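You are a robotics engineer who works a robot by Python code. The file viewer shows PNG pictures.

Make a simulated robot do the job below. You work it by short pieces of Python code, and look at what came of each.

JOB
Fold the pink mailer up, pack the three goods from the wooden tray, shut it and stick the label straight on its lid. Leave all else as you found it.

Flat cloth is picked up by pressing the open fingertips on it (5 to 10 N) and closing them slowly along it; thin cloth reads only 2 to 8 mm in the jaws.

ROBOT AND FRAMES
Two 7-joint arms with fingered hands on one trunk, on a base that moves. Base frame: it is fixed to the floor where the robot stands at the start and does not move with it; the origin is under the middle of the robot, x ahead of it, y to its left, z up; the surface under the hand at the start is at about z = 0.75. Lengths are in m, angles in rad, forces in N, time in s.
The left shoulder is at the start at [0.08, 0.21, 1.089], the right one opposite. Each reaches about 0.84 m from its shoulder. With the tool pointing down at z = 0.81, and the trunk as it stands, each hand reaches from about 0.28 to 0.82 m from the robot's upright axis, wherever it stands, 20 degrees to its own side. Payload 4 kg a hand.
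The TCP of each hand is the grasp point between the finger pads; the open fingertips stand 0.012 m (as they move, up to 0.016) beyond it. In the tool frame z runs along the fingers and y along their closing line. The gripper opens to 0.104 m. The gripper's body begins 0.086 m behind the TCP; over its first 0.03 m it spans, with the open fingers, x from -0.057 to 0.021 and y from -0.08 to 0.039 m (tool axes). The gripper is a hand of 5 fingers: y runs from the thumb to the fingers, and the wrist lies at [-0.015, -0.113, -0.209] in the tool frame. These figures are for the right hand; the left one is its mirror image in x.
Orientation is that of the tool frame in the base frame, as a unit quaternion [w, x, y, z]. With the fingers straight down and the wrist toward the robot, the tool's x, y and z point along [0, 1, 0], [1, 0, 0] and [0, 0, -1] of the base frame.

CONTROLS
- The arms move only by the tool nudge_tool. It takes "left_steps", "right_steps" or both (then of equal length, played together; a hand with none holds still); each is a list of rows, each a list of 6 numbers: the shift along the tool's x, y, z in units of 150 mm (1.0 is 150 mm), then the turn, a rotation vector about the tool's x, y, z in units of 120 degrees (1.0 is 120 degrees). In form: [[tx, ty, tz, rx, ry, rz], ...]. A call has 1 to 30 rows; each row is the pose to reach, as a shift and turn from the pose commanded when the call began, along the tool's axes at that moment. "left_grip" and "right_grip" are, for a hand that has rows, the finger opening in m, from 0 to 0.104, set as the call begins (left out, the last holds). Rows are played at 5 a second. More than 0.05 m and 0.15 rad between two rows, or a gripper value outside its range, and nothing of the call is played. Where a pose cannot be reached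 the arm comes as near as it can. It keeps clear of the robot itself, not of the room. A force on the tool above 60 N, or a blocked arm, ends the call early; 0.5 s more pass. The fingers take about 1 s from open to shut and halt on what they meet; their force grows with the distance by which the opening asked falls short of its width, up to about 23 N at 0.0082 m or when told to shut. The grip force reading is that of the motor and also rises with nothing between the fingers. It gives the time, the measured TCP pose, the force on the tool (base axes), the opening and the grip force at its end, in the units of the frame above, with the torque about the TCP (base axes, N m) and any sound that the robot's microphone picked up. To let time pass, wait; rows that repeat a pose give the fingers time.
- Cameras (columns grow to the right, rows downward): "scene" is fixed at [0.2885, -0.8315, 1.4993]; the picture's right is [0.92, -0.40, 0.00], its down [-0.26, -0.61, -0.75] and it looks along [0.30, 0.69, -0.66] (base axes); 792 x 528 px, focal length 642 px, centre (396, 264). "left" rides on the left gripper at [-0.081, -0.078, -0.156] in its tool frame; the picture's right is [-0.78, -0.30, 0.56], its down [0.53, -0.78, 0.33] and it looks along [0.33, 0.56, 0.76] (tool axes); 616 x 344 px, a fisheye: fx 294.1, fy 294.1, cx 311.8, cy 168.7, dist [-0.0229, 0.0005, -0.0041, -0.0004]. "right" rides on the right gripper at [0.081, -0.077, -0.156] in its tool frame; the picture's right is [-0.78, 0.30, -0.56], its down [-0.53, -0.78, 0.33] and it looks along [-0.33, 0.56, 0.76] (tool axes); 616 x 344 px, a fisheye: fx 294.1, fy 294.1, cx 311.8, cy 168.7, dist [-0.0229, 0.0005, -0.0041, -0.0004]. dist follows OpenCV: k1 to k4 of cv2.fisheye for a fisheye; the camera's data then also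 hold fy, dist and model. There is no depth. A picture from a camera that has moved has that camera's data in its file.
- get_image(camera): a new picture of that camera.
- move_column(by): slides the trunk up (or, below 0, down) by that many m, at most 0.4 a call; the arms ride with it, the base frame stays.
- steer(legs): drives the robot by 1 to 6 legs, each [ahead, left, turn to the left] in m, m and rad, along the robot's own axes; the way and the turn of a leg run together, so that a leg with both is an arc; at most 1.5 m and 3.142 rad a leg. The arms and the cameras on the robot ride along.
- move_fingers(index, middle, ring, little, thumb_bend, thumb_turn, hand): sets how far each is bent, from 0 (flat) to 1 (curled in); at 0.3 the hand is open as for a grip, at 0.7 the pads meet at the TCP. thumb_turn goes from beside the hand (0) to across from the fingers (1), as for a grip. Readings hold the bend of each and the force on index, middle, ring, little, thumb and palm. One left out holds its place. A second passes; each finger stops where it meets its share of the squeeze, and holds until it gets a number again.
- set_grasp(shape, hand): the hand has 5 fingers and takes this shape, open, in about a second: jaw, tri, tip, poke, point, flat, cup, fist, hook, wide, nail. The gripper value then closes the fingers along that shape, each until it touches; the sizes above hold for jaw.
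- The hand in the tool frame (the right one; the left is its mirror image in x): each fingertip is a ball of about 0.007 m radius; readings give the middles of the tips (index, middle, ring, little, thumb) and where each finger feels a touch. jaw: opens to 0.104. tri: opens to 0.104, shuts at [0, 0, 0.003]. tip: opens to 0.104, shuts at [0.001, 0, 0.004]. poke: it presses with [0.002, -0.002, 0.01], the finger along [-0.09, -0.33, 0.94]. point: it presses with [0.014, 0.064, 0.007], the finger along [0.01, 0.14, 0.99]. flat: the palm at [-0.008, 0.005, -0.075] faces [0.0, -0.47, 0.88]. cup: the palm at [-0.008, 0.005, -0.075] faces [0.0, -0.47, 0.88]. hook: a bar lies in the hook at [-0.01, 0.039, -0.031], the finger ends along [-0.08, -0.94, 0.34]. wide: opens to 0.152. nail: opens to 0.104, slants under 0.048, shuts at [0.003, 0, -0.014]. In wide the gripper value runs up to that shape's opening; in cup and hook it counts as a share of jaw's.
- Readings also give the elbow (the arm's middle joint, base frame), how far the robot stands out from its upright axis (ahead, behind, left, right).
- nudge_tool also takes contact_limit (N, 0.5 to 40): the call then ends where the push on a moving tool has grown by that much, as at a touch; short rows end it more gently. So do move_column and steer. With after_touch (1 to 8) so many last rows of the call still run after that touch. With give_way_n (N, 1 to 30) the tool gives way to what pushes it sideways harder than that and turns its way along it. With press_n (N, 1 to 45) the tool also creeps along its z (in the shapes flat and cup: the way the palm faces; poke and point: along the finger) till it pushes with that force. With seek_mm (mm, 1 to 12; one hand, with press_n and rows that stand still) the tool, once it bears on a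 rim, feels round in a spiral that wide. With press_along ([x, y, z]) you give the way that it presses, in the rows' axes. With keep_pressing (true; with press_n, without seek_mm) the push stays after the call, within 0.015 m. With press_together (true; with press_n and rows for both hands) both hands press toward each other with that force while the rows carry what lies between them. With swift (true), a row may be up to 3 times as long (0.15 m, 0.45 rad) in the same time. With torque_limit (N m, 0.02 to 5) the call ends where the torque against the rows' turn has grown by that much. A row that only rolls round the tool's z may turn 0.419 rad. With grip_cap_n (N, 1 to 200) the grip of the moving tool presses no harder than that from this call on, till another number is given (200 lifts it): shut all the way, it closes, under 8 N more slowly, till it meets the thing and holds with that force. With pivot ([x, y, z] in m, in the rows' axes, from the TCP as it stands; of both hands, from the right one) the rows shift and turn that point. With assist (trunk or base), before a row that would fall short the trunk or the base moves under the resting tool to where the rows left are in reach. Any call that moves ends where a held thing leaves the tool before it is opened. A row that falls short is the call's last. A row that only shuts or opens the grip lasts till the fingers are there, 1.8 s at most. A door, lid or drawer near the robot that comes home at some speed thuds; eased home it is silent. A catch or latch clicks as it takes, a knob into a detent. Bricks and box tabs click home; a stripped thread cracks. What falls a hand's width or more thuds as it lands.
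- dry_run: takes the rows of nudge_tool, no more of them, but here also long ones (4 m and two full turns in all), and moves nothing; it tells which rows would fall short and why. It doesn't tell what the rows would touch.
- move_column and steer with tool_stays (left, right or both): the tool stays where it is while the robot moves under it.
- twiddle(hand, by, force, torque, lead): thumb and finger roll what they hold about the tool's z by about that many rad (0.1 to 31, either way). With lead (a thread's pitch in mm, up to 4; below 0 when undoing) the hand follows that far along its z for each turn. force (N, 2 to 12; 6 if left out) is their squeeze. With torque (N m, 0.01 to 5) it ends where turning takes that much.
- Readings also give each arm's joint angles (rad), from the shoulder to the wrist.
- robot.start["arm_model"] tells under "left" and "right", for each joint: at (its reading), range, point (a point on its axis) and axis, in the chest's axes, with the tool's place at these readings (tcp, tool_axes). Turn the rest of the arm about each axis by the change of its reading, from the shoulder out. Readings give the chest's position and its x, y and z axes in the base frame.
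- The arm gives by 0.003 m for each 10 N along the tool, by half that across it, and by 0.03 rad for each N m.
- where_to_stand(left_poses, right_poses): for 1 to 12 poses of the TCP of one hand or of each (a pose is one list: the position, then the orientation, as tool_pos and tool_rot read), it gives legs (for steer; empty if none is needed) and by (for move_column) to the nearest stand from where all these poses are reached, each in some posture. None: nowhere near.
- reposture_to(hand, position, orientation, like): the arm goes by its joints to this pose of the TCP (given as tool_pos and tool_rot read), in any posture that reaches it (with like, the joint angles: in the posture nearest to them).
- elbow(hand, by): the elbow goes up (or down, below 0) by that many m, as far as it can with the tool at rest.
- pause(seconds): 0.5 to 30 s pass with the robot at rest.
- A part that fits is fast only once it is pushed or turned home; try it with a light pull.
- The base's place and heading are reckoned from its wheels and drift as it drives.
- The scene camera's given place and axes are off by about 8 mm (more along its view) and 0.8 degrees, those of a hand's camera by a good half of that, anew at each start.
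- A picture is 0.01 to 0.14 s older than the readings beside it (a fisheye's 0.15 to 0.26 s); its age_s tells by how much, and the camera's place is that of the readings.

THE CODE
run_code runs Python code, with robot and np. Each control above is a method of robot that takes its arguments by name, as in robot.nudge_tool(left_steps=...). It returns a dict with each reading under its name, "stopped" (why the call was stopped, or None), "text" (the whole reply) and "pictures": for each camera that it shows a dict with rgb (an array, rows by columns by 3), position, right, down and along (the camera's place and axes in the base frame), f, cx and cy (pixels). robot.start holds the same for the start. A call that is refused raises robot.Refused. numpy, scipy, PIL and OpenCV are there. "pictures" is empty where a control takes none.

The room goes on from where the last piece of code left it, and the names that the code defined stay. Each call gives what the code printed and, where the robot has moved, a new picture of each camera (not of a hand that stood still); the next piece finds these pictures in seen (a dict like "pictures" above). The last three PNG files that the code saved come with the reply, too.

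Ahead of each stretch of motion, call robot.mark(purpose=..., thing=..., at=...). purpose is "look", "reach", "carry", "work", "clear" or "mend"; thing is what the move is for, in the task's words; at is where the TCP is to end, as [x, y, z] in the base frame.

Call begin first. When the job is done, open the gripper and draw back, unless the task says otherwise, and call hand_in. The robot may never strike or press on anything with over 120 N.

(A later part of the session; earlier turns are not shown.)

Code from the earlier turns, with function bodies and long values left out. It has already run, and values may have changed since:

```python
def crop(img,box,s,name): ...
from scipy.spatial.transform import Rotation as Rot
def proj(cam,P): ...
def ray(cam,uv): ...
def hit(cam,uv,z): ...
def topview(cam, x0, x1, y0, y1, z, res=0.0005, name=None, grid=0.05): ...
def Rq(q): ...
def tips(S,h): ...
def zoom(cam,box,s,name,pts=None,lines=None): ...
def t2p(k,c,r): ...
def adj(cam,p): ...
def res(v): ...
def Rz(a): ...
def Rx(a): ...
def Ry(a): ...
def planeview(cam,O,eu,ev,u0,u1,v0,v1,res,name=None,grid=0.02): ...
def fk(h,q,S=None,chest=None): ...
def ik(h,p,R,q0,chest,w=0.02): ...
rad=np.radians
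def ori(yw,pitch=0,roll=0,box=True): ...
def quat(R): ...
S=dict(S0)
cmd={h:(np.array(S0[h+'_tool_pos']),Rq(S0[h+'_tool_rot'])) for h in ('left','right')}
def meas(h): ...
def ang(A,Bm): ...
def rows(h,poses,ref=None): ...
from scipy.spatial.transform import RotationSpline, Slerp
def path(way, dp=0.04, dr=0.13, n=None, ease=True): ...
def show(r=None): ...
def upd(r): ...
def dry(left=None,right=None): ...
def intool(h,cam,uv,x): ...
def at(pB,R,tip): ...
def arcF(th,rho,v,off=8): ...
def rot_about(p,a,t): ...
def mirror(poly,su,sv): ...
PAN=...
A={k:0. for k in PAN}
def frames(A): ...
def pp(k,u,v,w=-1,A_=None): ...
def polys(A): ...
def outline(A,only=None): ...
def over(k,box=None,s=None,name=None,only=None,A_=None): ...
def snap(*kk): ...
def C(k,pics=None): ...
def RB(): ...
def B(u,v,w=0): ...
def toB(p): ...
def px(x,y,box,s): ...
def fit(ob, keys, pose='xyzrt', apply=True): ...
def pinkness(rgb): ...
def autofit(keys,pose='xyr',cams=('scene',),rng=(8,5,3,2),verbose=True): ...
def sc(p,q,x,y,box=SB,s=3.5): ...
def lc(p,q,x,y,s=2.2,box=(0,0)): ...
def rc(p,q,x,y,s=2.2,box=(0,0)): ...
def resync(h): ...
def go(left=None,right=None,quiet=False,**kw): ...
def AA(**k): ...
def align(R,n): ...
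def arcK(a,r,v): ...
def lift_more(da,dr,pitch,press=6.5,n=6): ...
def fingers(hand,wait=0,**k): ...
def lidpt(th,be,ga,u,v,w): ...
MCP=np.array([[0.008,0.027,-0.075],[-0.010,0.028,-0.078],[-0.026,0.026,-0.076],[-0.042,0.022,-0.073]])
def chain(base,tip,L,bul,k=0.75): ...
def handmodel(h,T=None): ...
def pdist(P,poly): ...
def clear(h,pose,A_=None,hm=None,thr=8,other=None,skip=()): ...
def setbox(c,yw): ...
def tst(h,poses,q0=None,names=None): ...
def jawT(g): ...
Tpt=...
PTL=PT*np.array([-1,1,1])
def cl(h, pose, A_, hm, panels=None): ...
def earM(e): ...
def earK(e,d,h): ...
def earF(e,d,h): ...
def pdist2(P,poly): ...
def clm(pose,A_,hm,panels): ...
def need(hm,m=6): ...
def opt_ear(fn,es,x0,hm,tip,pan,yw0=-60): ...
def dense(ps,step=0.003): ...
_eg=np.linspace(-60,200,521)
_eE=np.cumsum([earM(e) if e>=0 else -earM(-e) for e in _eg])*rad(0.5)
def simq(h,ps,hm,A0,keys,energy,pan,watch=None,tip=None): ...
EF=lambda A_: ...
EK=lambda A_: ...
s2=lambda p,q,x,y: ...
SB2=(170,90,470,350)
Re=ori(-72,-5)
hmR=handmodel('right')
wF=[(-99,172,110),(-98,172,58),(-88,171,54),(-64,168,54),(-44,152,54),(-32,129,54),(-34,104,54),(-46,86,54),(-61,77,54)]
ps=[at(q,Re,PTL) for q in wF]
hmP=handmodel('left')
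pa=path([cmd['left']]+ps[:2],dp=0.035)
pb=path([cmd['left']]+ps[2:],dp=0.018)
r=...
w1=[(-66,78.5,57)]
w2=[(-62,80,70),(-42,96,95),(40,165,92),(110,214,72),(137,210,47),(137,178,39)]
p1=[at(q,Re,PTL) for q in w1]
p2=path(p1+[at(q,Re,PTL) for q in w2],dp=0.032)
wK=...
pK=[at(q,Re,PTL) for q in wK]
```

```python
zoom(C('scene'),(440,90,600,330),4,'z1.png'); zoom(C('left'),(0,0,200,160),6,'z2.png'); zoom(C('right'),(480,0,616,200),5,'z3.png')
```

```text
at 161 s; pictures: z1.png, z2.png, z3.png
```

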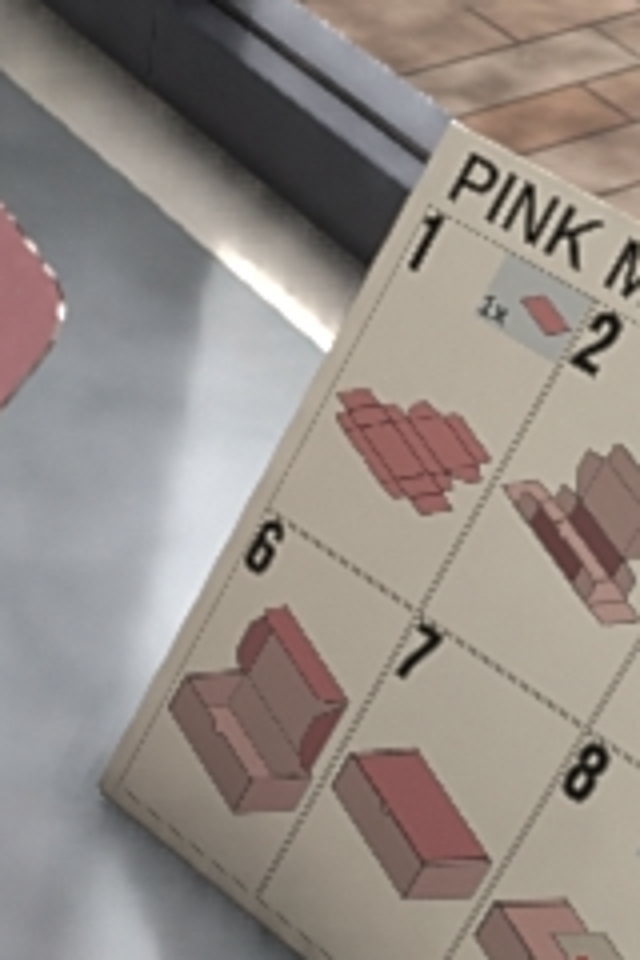

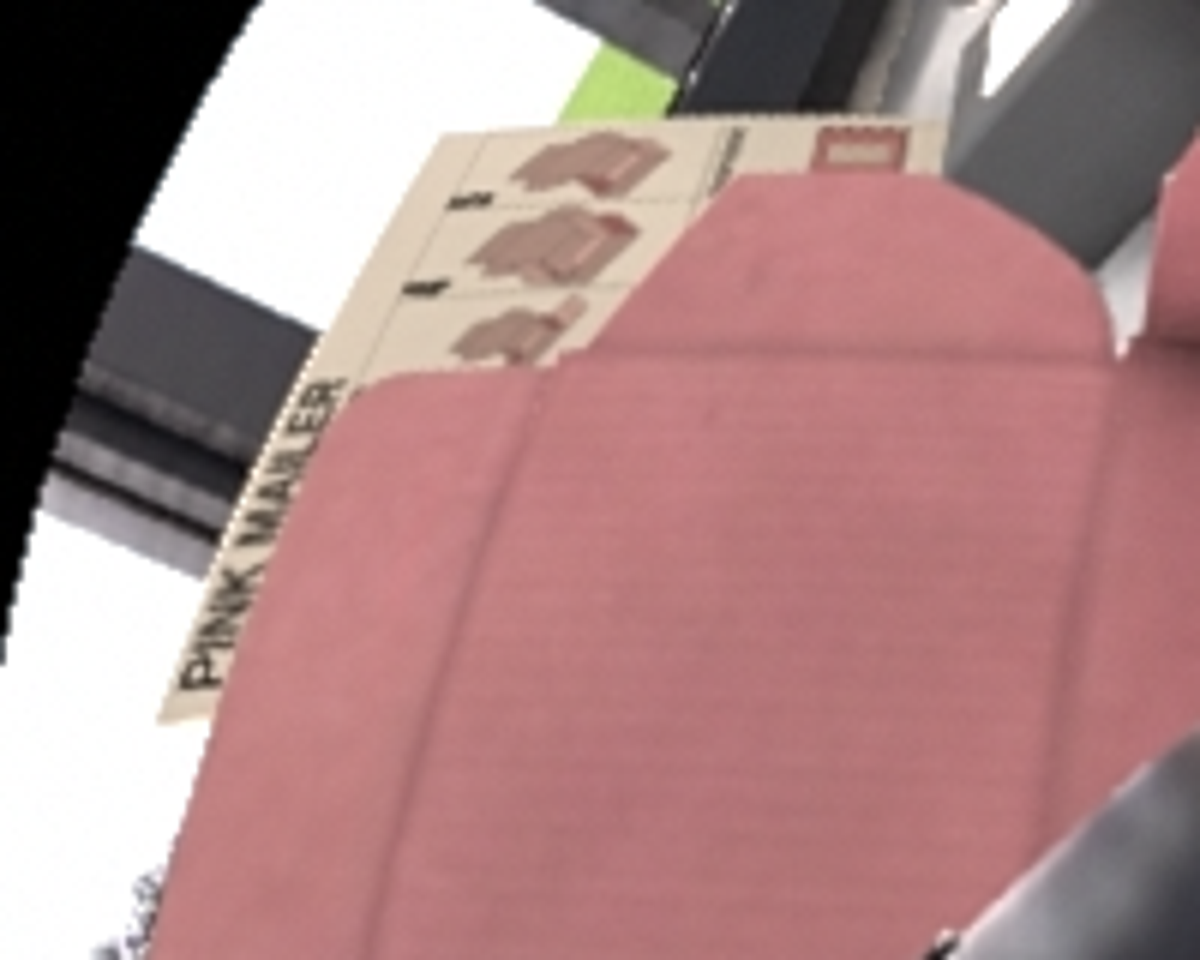

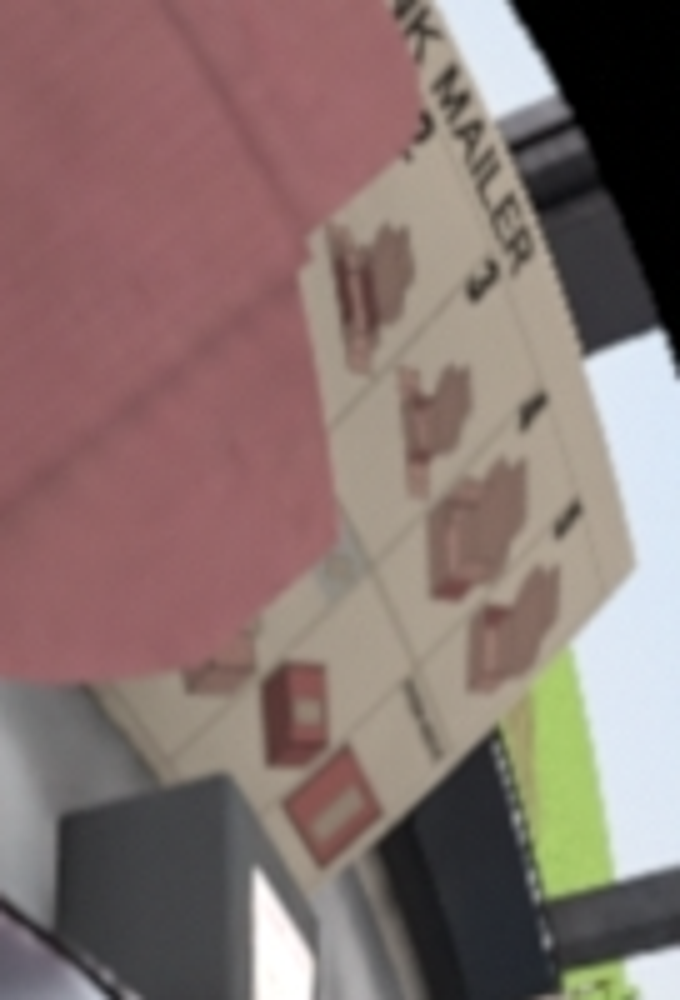

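```python
def tri(obs):
    Am=np.zeros((3,3)); b=np.zeros(3)
    for c,uv in obs:
        d=ray(c,uv); 
        if isinstance(d,tuple): d=d[-1]
        d=np.array(d).reshape(3); d/=np.linalg.norm(d); o=np.array(c['position']); M=np.eye(3)-np.outer(d,d); Am+=M; b+=M@o
    X=np.linalg.solve(Am,b)
    return X,[np.round(np.linalg.norm(proj(c,X)-np.array(uv)),1) for c,uv in obs]
cTL,e=tri([(C('scene'),px(453,120,(440,90),4)),(C('left'),px(158,722,(0,0),6))]); cBL=hit(C('scene'),px(100,790,(440,90),4),0.752)
cTR,e2=tri([(C('right'),px(636,566,(480,0),5)),(C('left'),px(443,134,(0,0),6))])
print(cTL,e,cBL,cTR,e2)
ex=cTR-cTL; ex[2]=0; ex/=np.linalg.norm(ex); ez=cTL-cBL; ez-=ex*(ez@ex); Hc=np.linalg.norm(ez); ez/=Hc; en=np.cross(ex,ez)
for K in (52,45,40,35,30,25):
    A_=AA(K=K); out=[]
    for k in ('tuck','dR','lid'):
        P_=np.array(PAN[k][3],float); P_=np.vstack([np.linspace(a,b,12) for a,b in zip(P_,np.roll(P_,-1,0))])
        W=np.array([B(*pp(k,u,v,-1,A_)) for u,v in P_])-cBL
        a,b,c=W@ex,W@ez,W@en
        d=np.sqrt(np.minimum(a,0)**2+(b-np.clip(b,0,Hc))**2+c**2); out.append(round(d.min()*1000))
    print(K,out)
```

```text
[ 0.85758821 -0.15088627  1.01391797] [np.float64(2.4), np.float64(1.5)] [ 0.71597598 -0.1852123   0.752     ] [ 0.93771945 -0.53514037  1.00763519] [np.float64(0.1), np.float64(0.1)]
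52 [132, 145, 144]
45 [96, 119, 117]
40 [72, 101, 99]
35 [48, 83, 80]
30 [26, 66, 63]
25 [6, 50, 47]
at 161 s; pictures: none, as the robot has not moved
```

```python
EK=lambda A_:0.5*0.19*rad(A_['K']-63.5)**2+0.062*np.sin(rad(A_['K']))+np.interp(A_['eKL'],_eg,_eE)+5*rad(max(0,A_['K']-92.7))**2
Re2=ori(-60,-14)
wK=[(137,178,39),(112,177,41),(90,176,45),(72,174,48),(60,164,51),(56,148,54),(60,129,56),(70,102,54),(82,79,46),(93,67,36),(98,65,31)]
sl=Slerp([0,1],Rot.from_matrix([Re,Re2]))
pK=[at(q,sl(np.clip((i-4)/4,0,1)).as_matrix(),PTL) for i,q in enumerate(wK)]
simq('left',pK,hmP,AA(eFL=87),['K','eKL'],EK,['K','dL','eKL'],'eKL',PTL)
print(clear('left',pK[-1],AA(eFL=87,K=38,eKL=168),hmP,thr=12,other=(hmR,meas('right'))))
```

```text
[112. 177.  41.] {'K': 62, 'eKL': 6} [132. 176. -16.] idx1/eKL:0 idx2/eKL:1
[ 90. 176.  45.] {'K': 75, 'eKL': 13} [126. 175. -12.] idx1/eKL:0 idx2/eKL:1
[ 72. 174.  48.] {'K': 85, 'eKL': 20} [127. 175.  -9.] idx1/eKL:0 idx2/eKL:0
[ 60. 164.  51.] {'K': 93, 'eKL': 29} [132. 167.  -8.] idx2/eKL:-1 idx1/eKL:1
[ 56. 148.  54.] {'K': 89, 'eKL': 52} [133. 157.  -8.] idx2/eKL:-1 idx1/eKL:0 palm/dL:2
[ 60. 129.  56.] {'K': 69, 'eKL': 89} [125. 160.  -8.] idx1/eKL:0 idx2/eKL:0
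[ 70. 102.  54.] {'K': 43, 'eKL': 120} [110. 171.  -8.] idx2/eKL:0
[82. 79. 46.] {'K': 38, 'eKL': 147} [110. 175.  -8.] idx2/eKL:0
[93. 67. 36.] {'K': 36, 'eKL': 165} [112. 179.  -8.] idx2/eKL:0
[98. 65. 31.] {'K': 35, 'eKL': 172} [113. 179.  -8.] idx2/eKL:0
idx2/eKL:-6 idx2/K:6 idx1/eKL:6
at 161 s; pictures: none, as the robot has not moved
```

```python
robot.mark(purpose='work',thing="the mailer's front-left ear: press it fully in",at=list(p1[0][0]))
r=go(left=p1+p1,quiet=True); print(r['stopped'],S['left_ft_force'],S['left_finger forces'],np.round(toB(tips(S,'left'))[0],1))
snap('right'); over('right',box=(100,0,300,160),s=5,A_=AA(eFL=167),name='z1.png')
robot.mark(purpose='reach',thing="the mailer's back-left ear",at=list(p2[-1][0]))
r=go(left=p2); print(np.round(toB(tips(S,'left'))[0],1))
A['eFL']=86
snap(); over('scene',box=SB2,s=4); over('right')
wK=[(137,178,39),(112,179,41),(90,179,44),(70,177,46),(54,168,48),(47,150,51),(54,128,54),(68,101,53),(82,78,45),(93,66,36),(96,65,33)]
pK=[at(q,sl(np.clip((i-4)/4,0,1)).as_matrix(),PTL) for i,q in enumerate(wK)]
_=simq('left',pK,hmP,AA(),['K','eKL'],EK,['K','dL','eKL'],'eKL',PTL)
```

```text
None [1.0, 0.2, 0.8] [1.1, 0.0, 0.1, 0.1, 0.1, 0.1] [-65.2  81.9  55.8]
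t 165.2 stopped: None
left B [131.1 246.2  46.9] xyz [0.5928 0.1914 0.7994] F [0.0, -1.1, 0.7] gap 0.0 ff [0.0, 0.0, 0.0, 0.0, 0.1, 0.1] elb [0.2825, 0.3206, 1.0281] err [0. 0. 0.] 0.009
right B [-78.5 -40.9  47.7] xyz [ 0.3585 -0.0759  0.8002] F [0.3, -0.7, 11.5] gap 0.0 ff [18.9, 1.8, 0.1, 0.1, 20.5, 0.0] elb [0.0428, -0.2555, 0.9226] err [0.2 1.  1.3] 0.013
  > right_still pressing with: 12
  > right_touch: [[0.0056, 0.0014, 0.0041], [-0.0094, -0.0031, 0.0035], -, -, [-0.0013, -0.0046, 0.0008]]
  > left joints allow a turn about the tool's z of: [0.349, -3.142]
[136.7 183.9  41.9]
[112. 179.  41.] {'K': 62, 'eKL': 6} [132. 178. -16.] idx1/eKL:0 idx2/eKL:1
[ 90. 179.  44.] {'K': 73, 'eKL': 14} [125. 178. -13.] idx1/eKL:0 idx2/eKL:1
[ 70. 177.  46.] {'K': 58, 'eKL': 0} [114. 177.  32.] 
[ 54. 168.  48.] {'K': 52, 'eKL': 0} [102. 168.  49.] 
[ 47. 150.  51.] {'K': 52, 'eKL': 0} [100. 150.  56.] 
[ 54. 128.  54.] {'K': 52, 'eKL': 0} [107. 128.  53.] 
[ 68. 101.  53.] {'K': 52, 'eKL': 0} [115. 101.  41.] 
[82. 78. 45.] {'K': 52, 'eKL': 0} [117.  78.  25.] 
[93. 66. 36.] {'K': 52, 'eKL': 0} [117.  66.  11.] idx2/K:4
[96. 65. 33.] {'K': 51, 'eKL': 0} [116.  65.   7.] idx2/K:0
at 165 s; pictures: scene, left, z1.png, o_scene.png, o_right.png
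```

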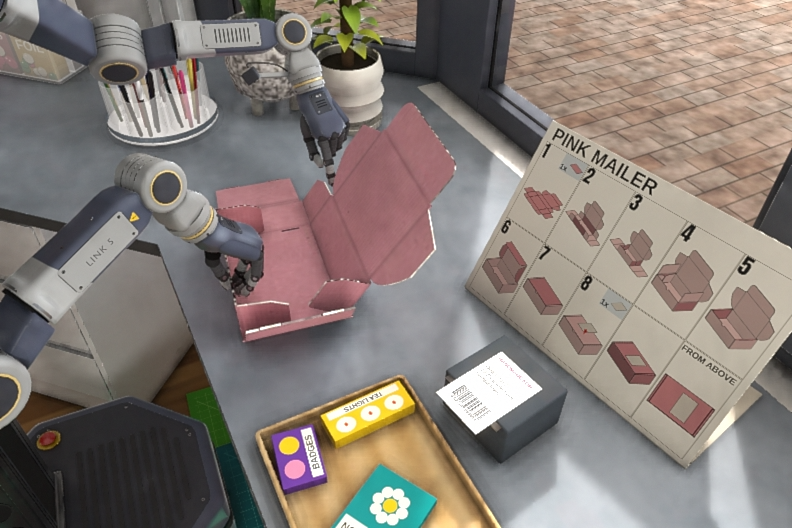

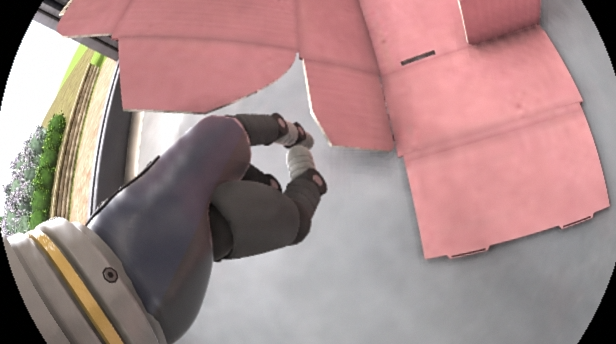

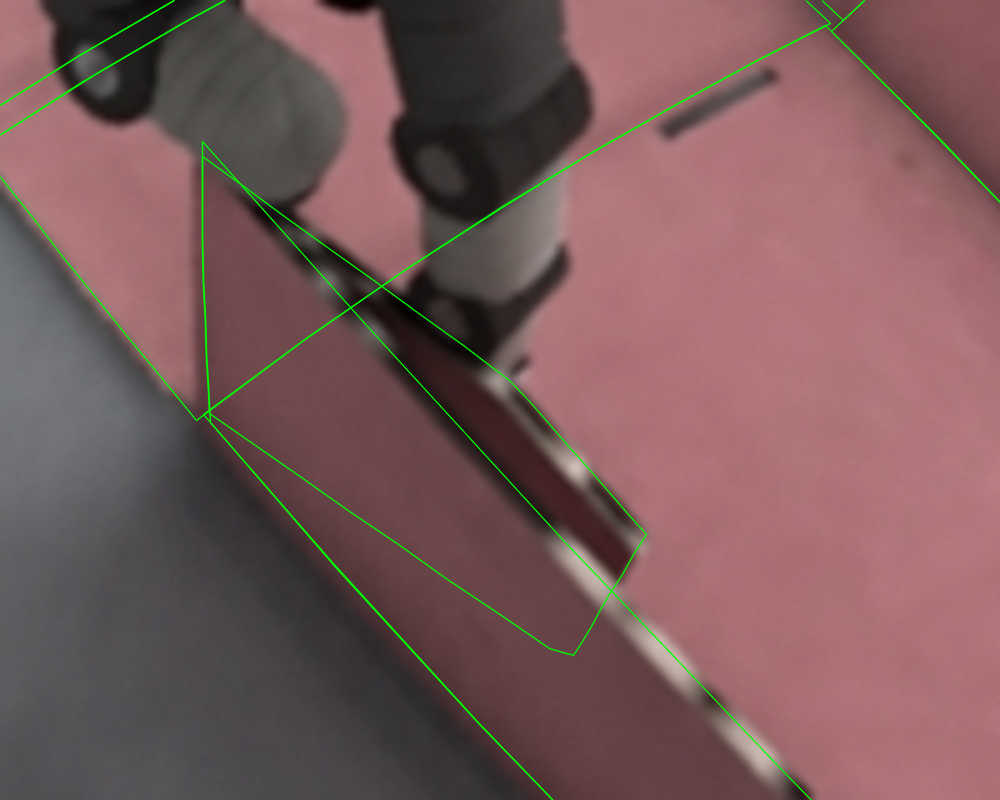

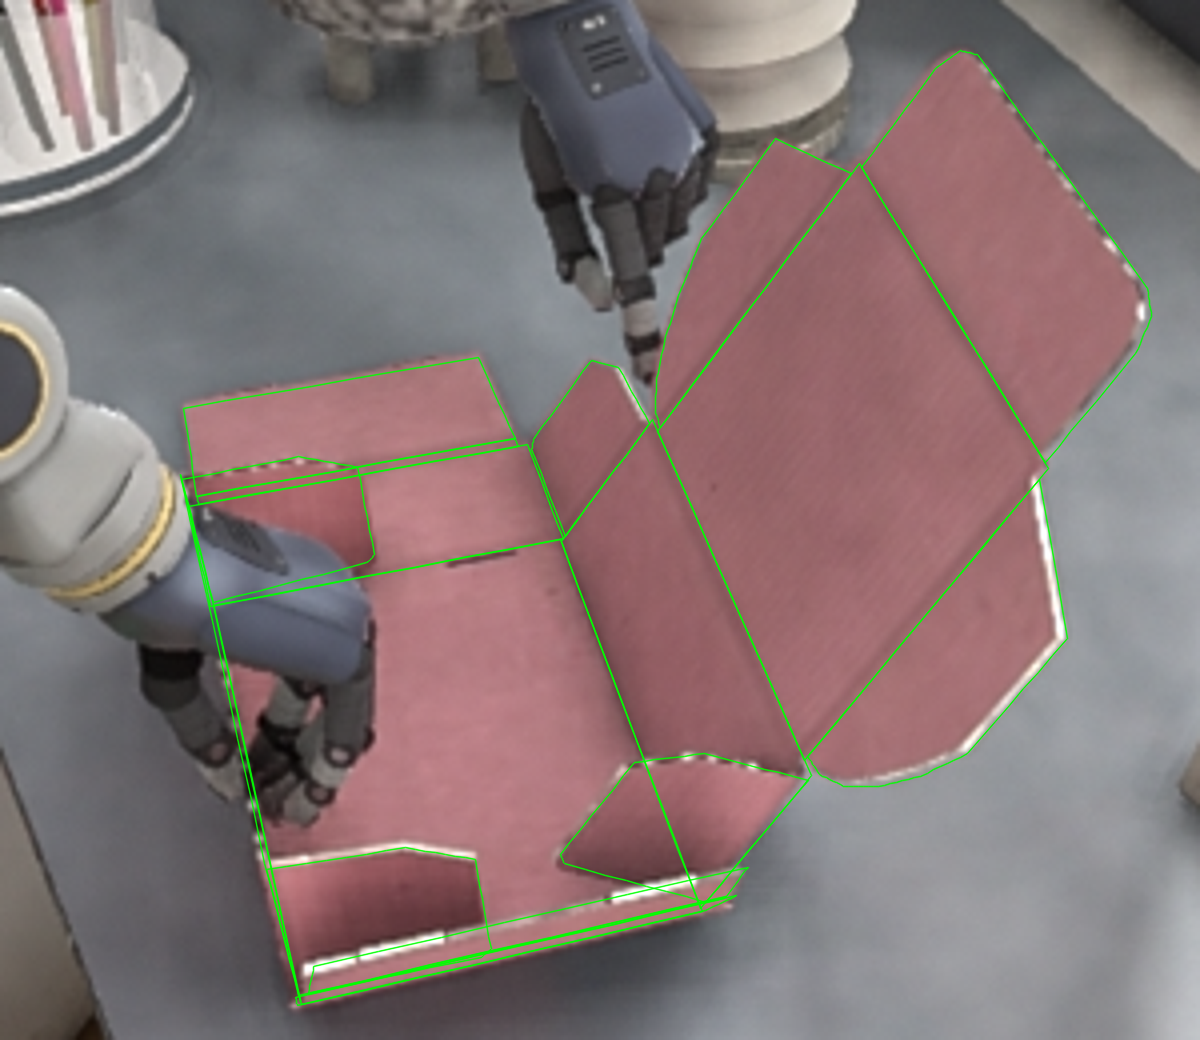

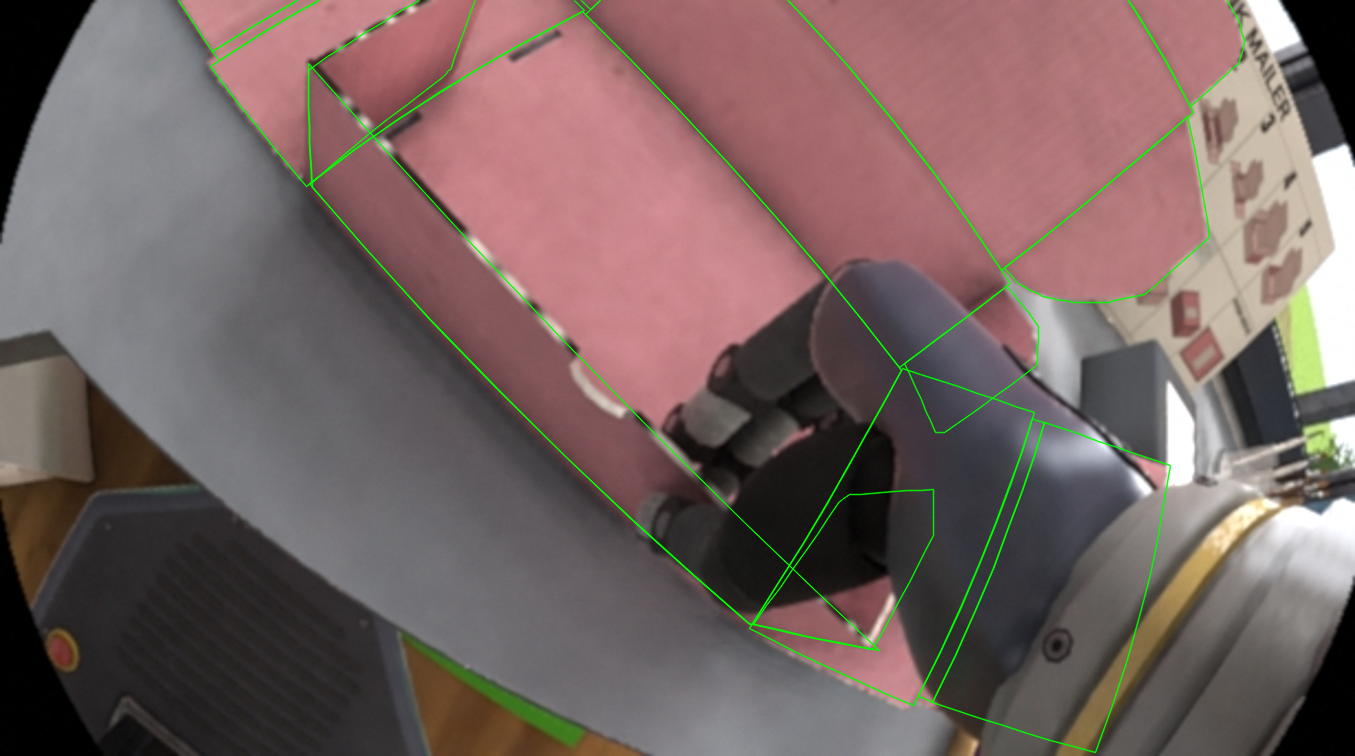

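```python
print(S['left_fingertips'],S['left_bend'],np.round(Rot.from_matrix(meas('left')[1]@Re.T).as_rotvec(),4),np.round(Rot.from_matrix(cmd['left'][1]@Re.T).as_rotvec(),4),meas('left')[0]-p2[-1][0],S['chest position'])
over('left')
```

```text
[[-0.0141, 0.0611, -0.0003], [0.0096, -0.0081, -0.0577], [0.0252, -0.0098, -0.0624], [0.037, -0.0098, -0.067], [-0.0187, 0.0314, -0.027]] [0.29, 1.0, 1.0, 1.0, 0.99, 0.87] [ 0.0002 -0.008   0.0033] [0. 0. 0.] [1.23831610e-03 4.09297113e-05 4.05295463e-03] [0.0023, 0.0008, 1.2185]
at 165 s; pictures: o_left.png
```

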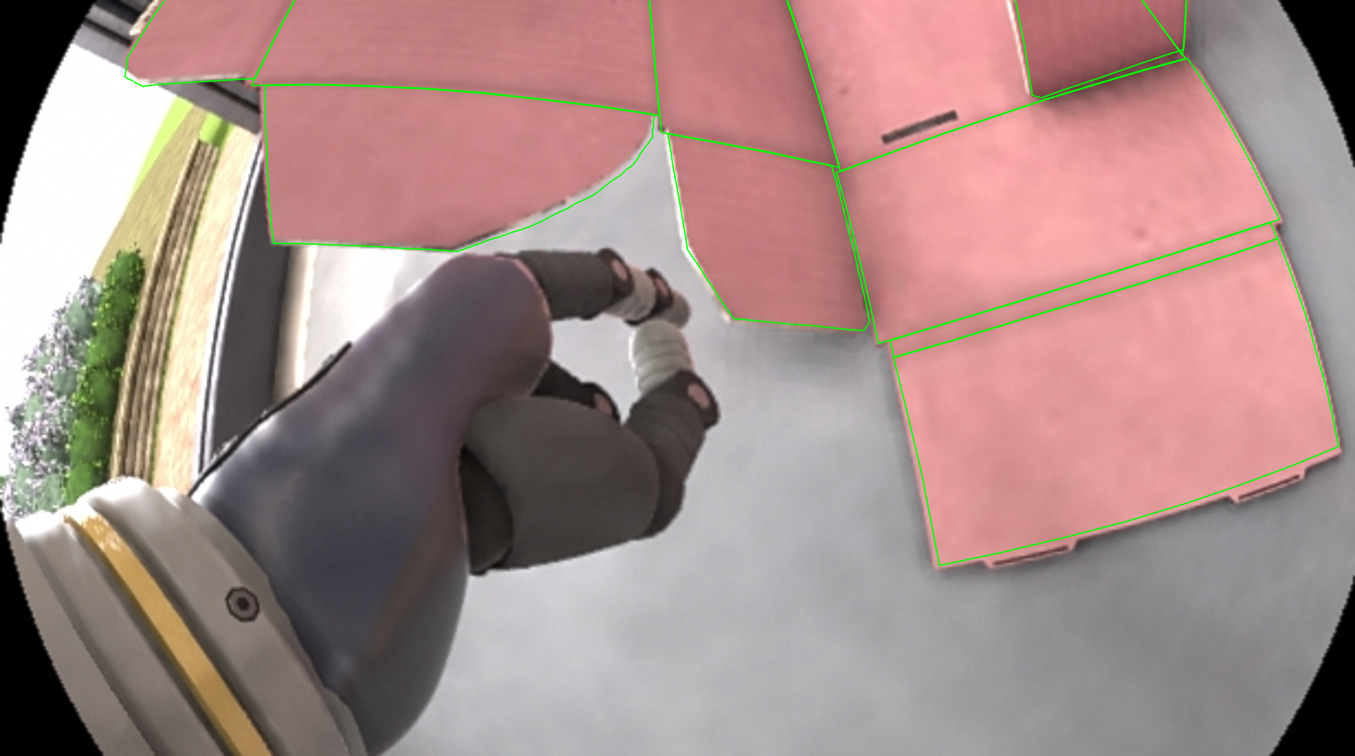

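```python
PTL=np.array(S['left_fingertips'][0]); hmP=handmodel('left')
wK=[(112,177,41),(90,177,44),(70,175,46),(55,166,48),(48,149,51),(54,128,54),(68,101,53),(82,78,45),(93,66,36)]
pK=[at(q,sl(np.clip((i-3)/4,0,1)).as_matrix(),PTL) for i,q in enumerate(wK)]
pa=path([cmd['left']]+pK,dp=0.0135); print(len(pa))
robot.mark(purpose='work',thing="the mailer's back-left ear: fold it in",at=list(pa[-1][0]))
r=go(left=pa); print(np.round(toB(tips(S,'left'))[0],1))
snap(); A_=AA(K=36,eKL=165); over('scene',box=(190,90,490,350),s=4,A_=A_); over('left',A_=A_); over('right',A_=A_)
```

```text
17
t 169.6 stopped: None
left B [ 74.9 124.3  49.4] xyz [0.526  0.075  0.8019] F [-0.6, -0.8, 0.8] gap 0.0 ff [0.8, 0.0, 0.1, 0.0, 0.0, 0.0] elb [0.257, 0.2863, 0.9872] err [-0.6 -0.1 -1.1] 0.003
right B [-78.7 -41.   47.5] xyz [ 0.3583 -0.0759  0.8   ] F [1.1, 0.7, 11.6] gap 0.0 ff [18.5, 1.8, 0.1, 0.0, 20.3, 0.0] elb [0.0446, -0.2555, 0.9222] err [-0.   1.   1.1] 0.013
  > left_touch: [[-0.0097, 0.069, 0.0051], -, -, -, -]
  > right_still pressing with: 12
  > right_touch: [[0.006, 0.0009, 0.0043], [-0.0104, -0.0024, 0.0045], -, -, [-0.0012, -0.0056, 0.0012]]
  > left joints allow a turn about the tool's z of: [1.047, -2.793]
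[93.6 64.1 33.8]
at 170 s; pictures: scene, left, o_scene.png, o_left.png, o_right.png
```

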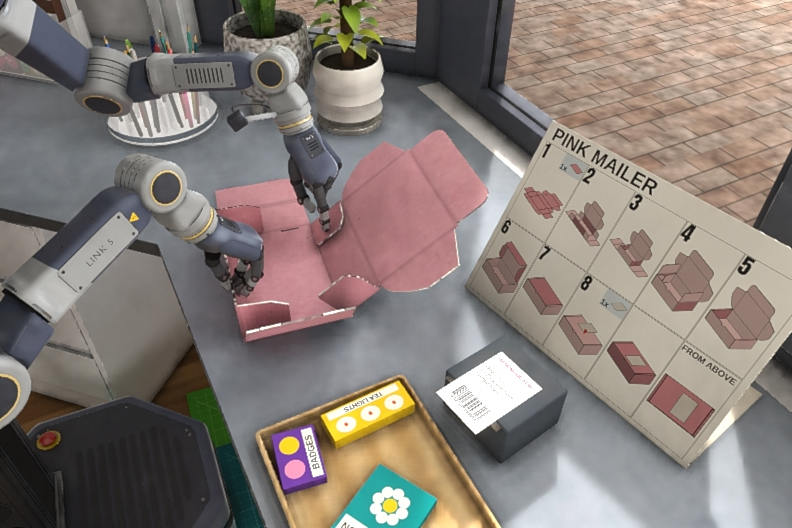

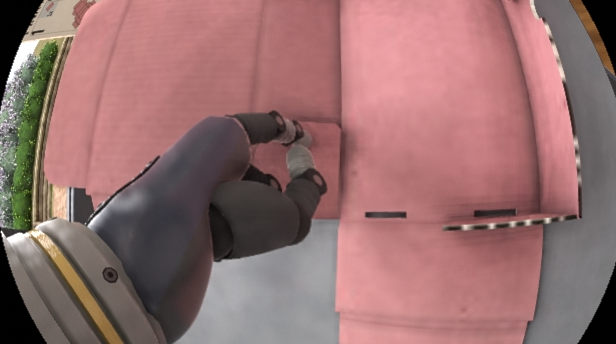

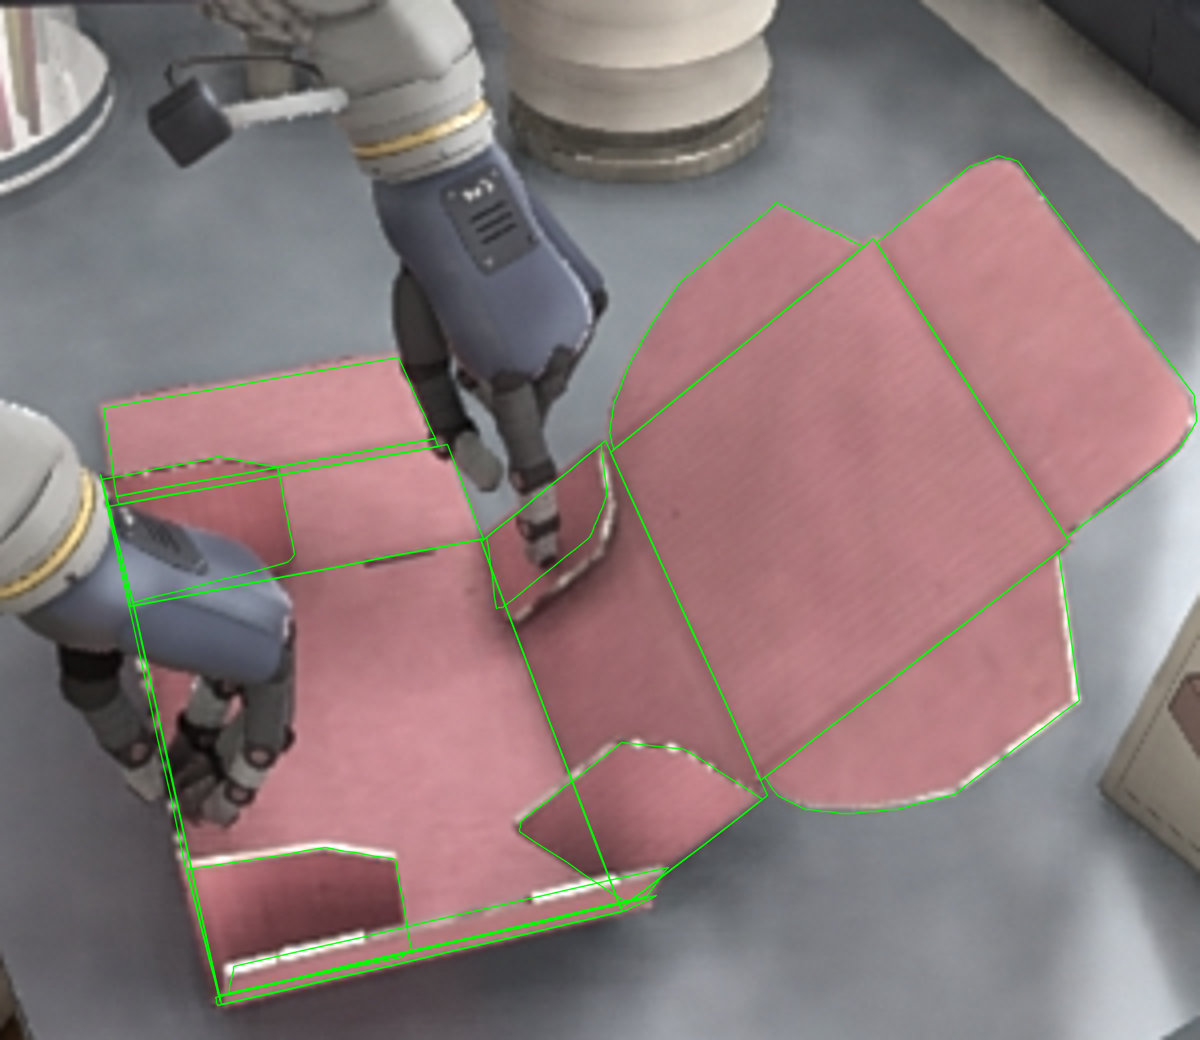

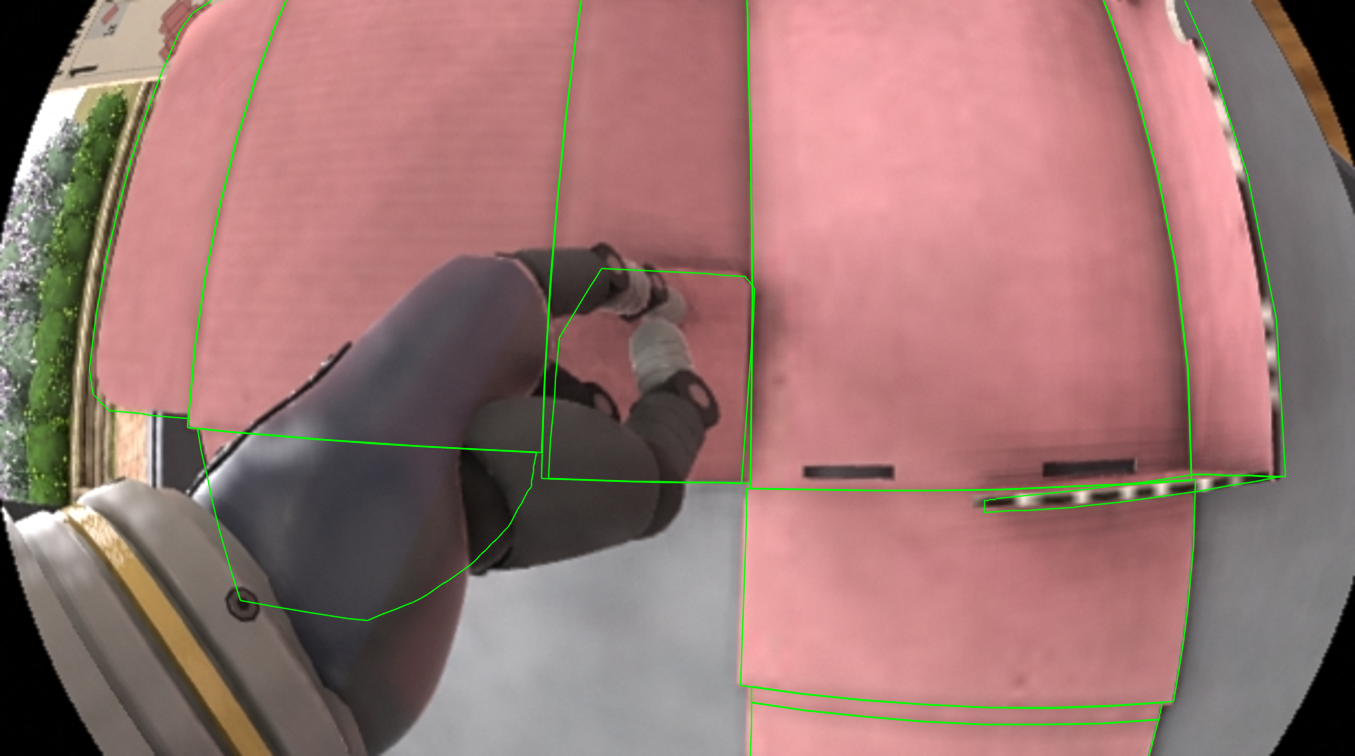

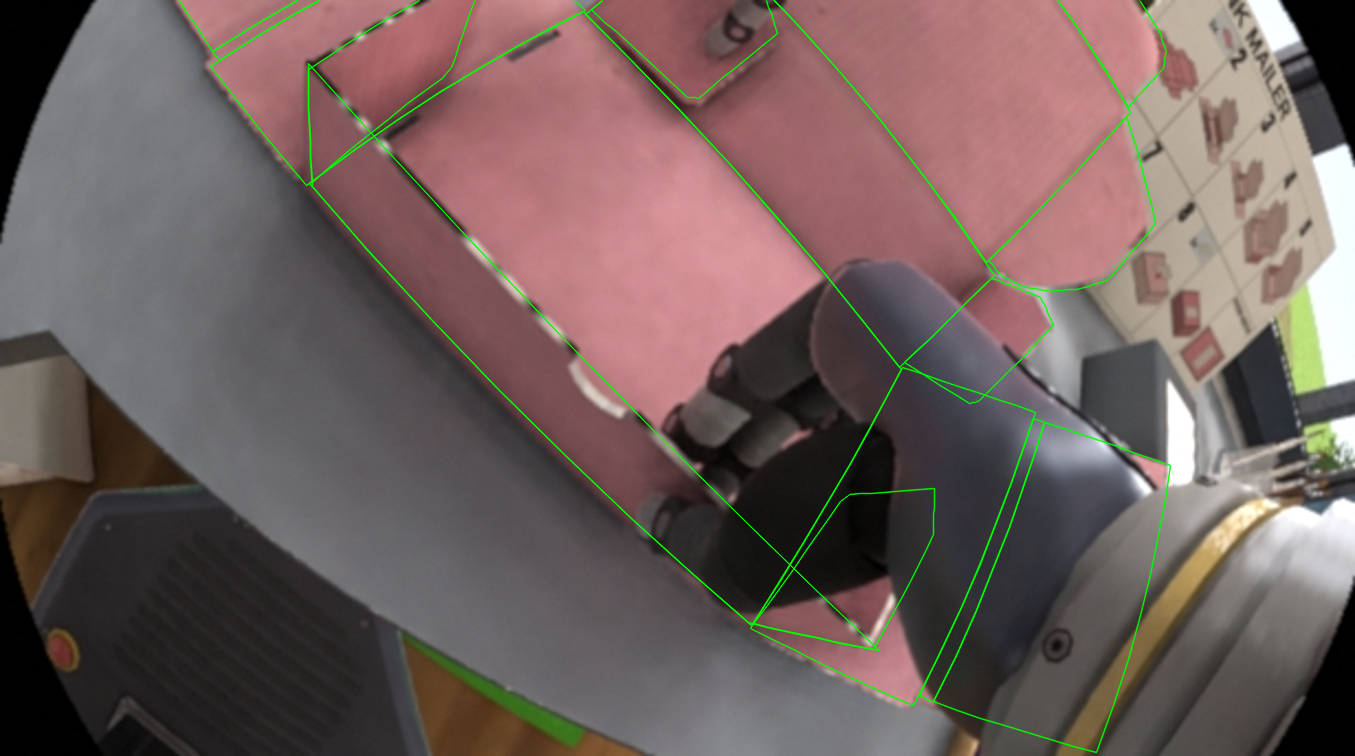

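```python
Tfl=np.array([[-0.0126,0.0959,-0.025],[0.0103,0.1056,-0.0196],[0.0316,0.0984,-0.024],[0.0549,0.0754,-0.036],[-0.0403,0.0568,-0.0477]])
LIT=Tfl[3]+(MCP[3]*[-1,1,1]-Tfl[3])*13/66
def Rv(a): return Rot.from_rotvec(RB()@np.array([0,1.,0])*rad(a)).as_matrix()
R0M=ori(-76,32)
hov=at((82,135,172),Rv(18)@R0M,LIT)
way=[cmd['left'],at((82,92,66),Re2,PTL),at((66,128,112),ori(-66,2),PTL),hov]
pa=path(way,dp=0.03); A['eKL']=86
for q in pa: print(np.round(toB(q[0]+q[1]@PTL)),clear('left',q,AA(),hmP,other=(hmR,meas('right'))))
dry(left=pa); tst('left',[hov])
```

```text
[90. 73. 45.] mid1/eKL:1 mid0/eKL:3 th1/eKL:7 ring0/eKL:8
[83. 88. 62.] th2/eKL:7 th1/eKL:7
[ 77. 105.  82.] 
[ 71. 123. 102.] idx2/eKL:7
[ 64. 128. 115.] 
[ 56. 127. 126.] 
[ 45. 124. 136.] 
[ 32. 117. 145.] 
[ 19. 107. 151.] 
[ 13. 100. 154.] 
every row is in reach
left fingertips at the last pose, as now bent (base frame): [[0.462, 0.055, 0.903], [0.475, 0.147, 0.914], [0.49, 0.155, 0.913], [0.502, 0.158, 0.913], [0.454, 0.095, 0.913]]
left 0 [0.458 0.11  0.875] err 0.0000 0.000 [ 0.62  0.53 -0.59  1.21  1.44 -1.65 -1.17] elb [0.18 0.3  0.95] wr [0.48 0.31 1.  ]
at 170 s; pictures: scene
```

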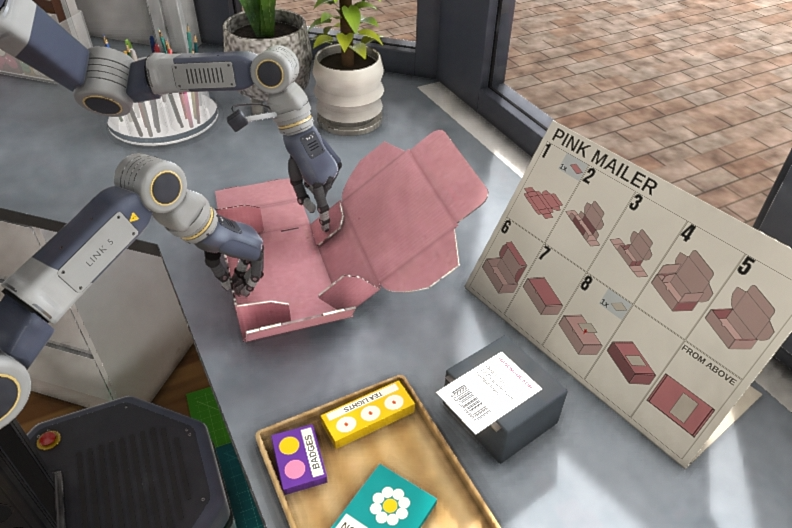

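```python
robot.mark(purpose='reach',thing="the tops of the mailer's two left ears",at=list(hov[0]))
r=go(left=pa,quiet=True); print(r['stopped'],meas('left')[0]-hov[0])
r=upd(robot.set_grasp(shape='flat',hand='left')); print(S['clock'],S['left_bend'],S['left_fingertips'],S['right_ft_force'])
snap(); over('scene',box=SB2,s=4); over('left'); over('right')
```

```text
None [ 0.00058245  0.00075656 -0.00308494]
172.9 [0.03, 0.05, 0.08, 0.11, 0.32, 0.08] [[-0.012, 0.0937, -0.0212], [0.0105, 0.0984, -0.0122], [0.032, 0.0875, -0.0156], [0.0536, 0.0688, -0.029], [-0.0414, 0.0557, -0.046]] [-0.6, 1.0, 11.9]
at 173 s; pictures: scene, left, o_scene.png, o_left.png, o_right.png
```

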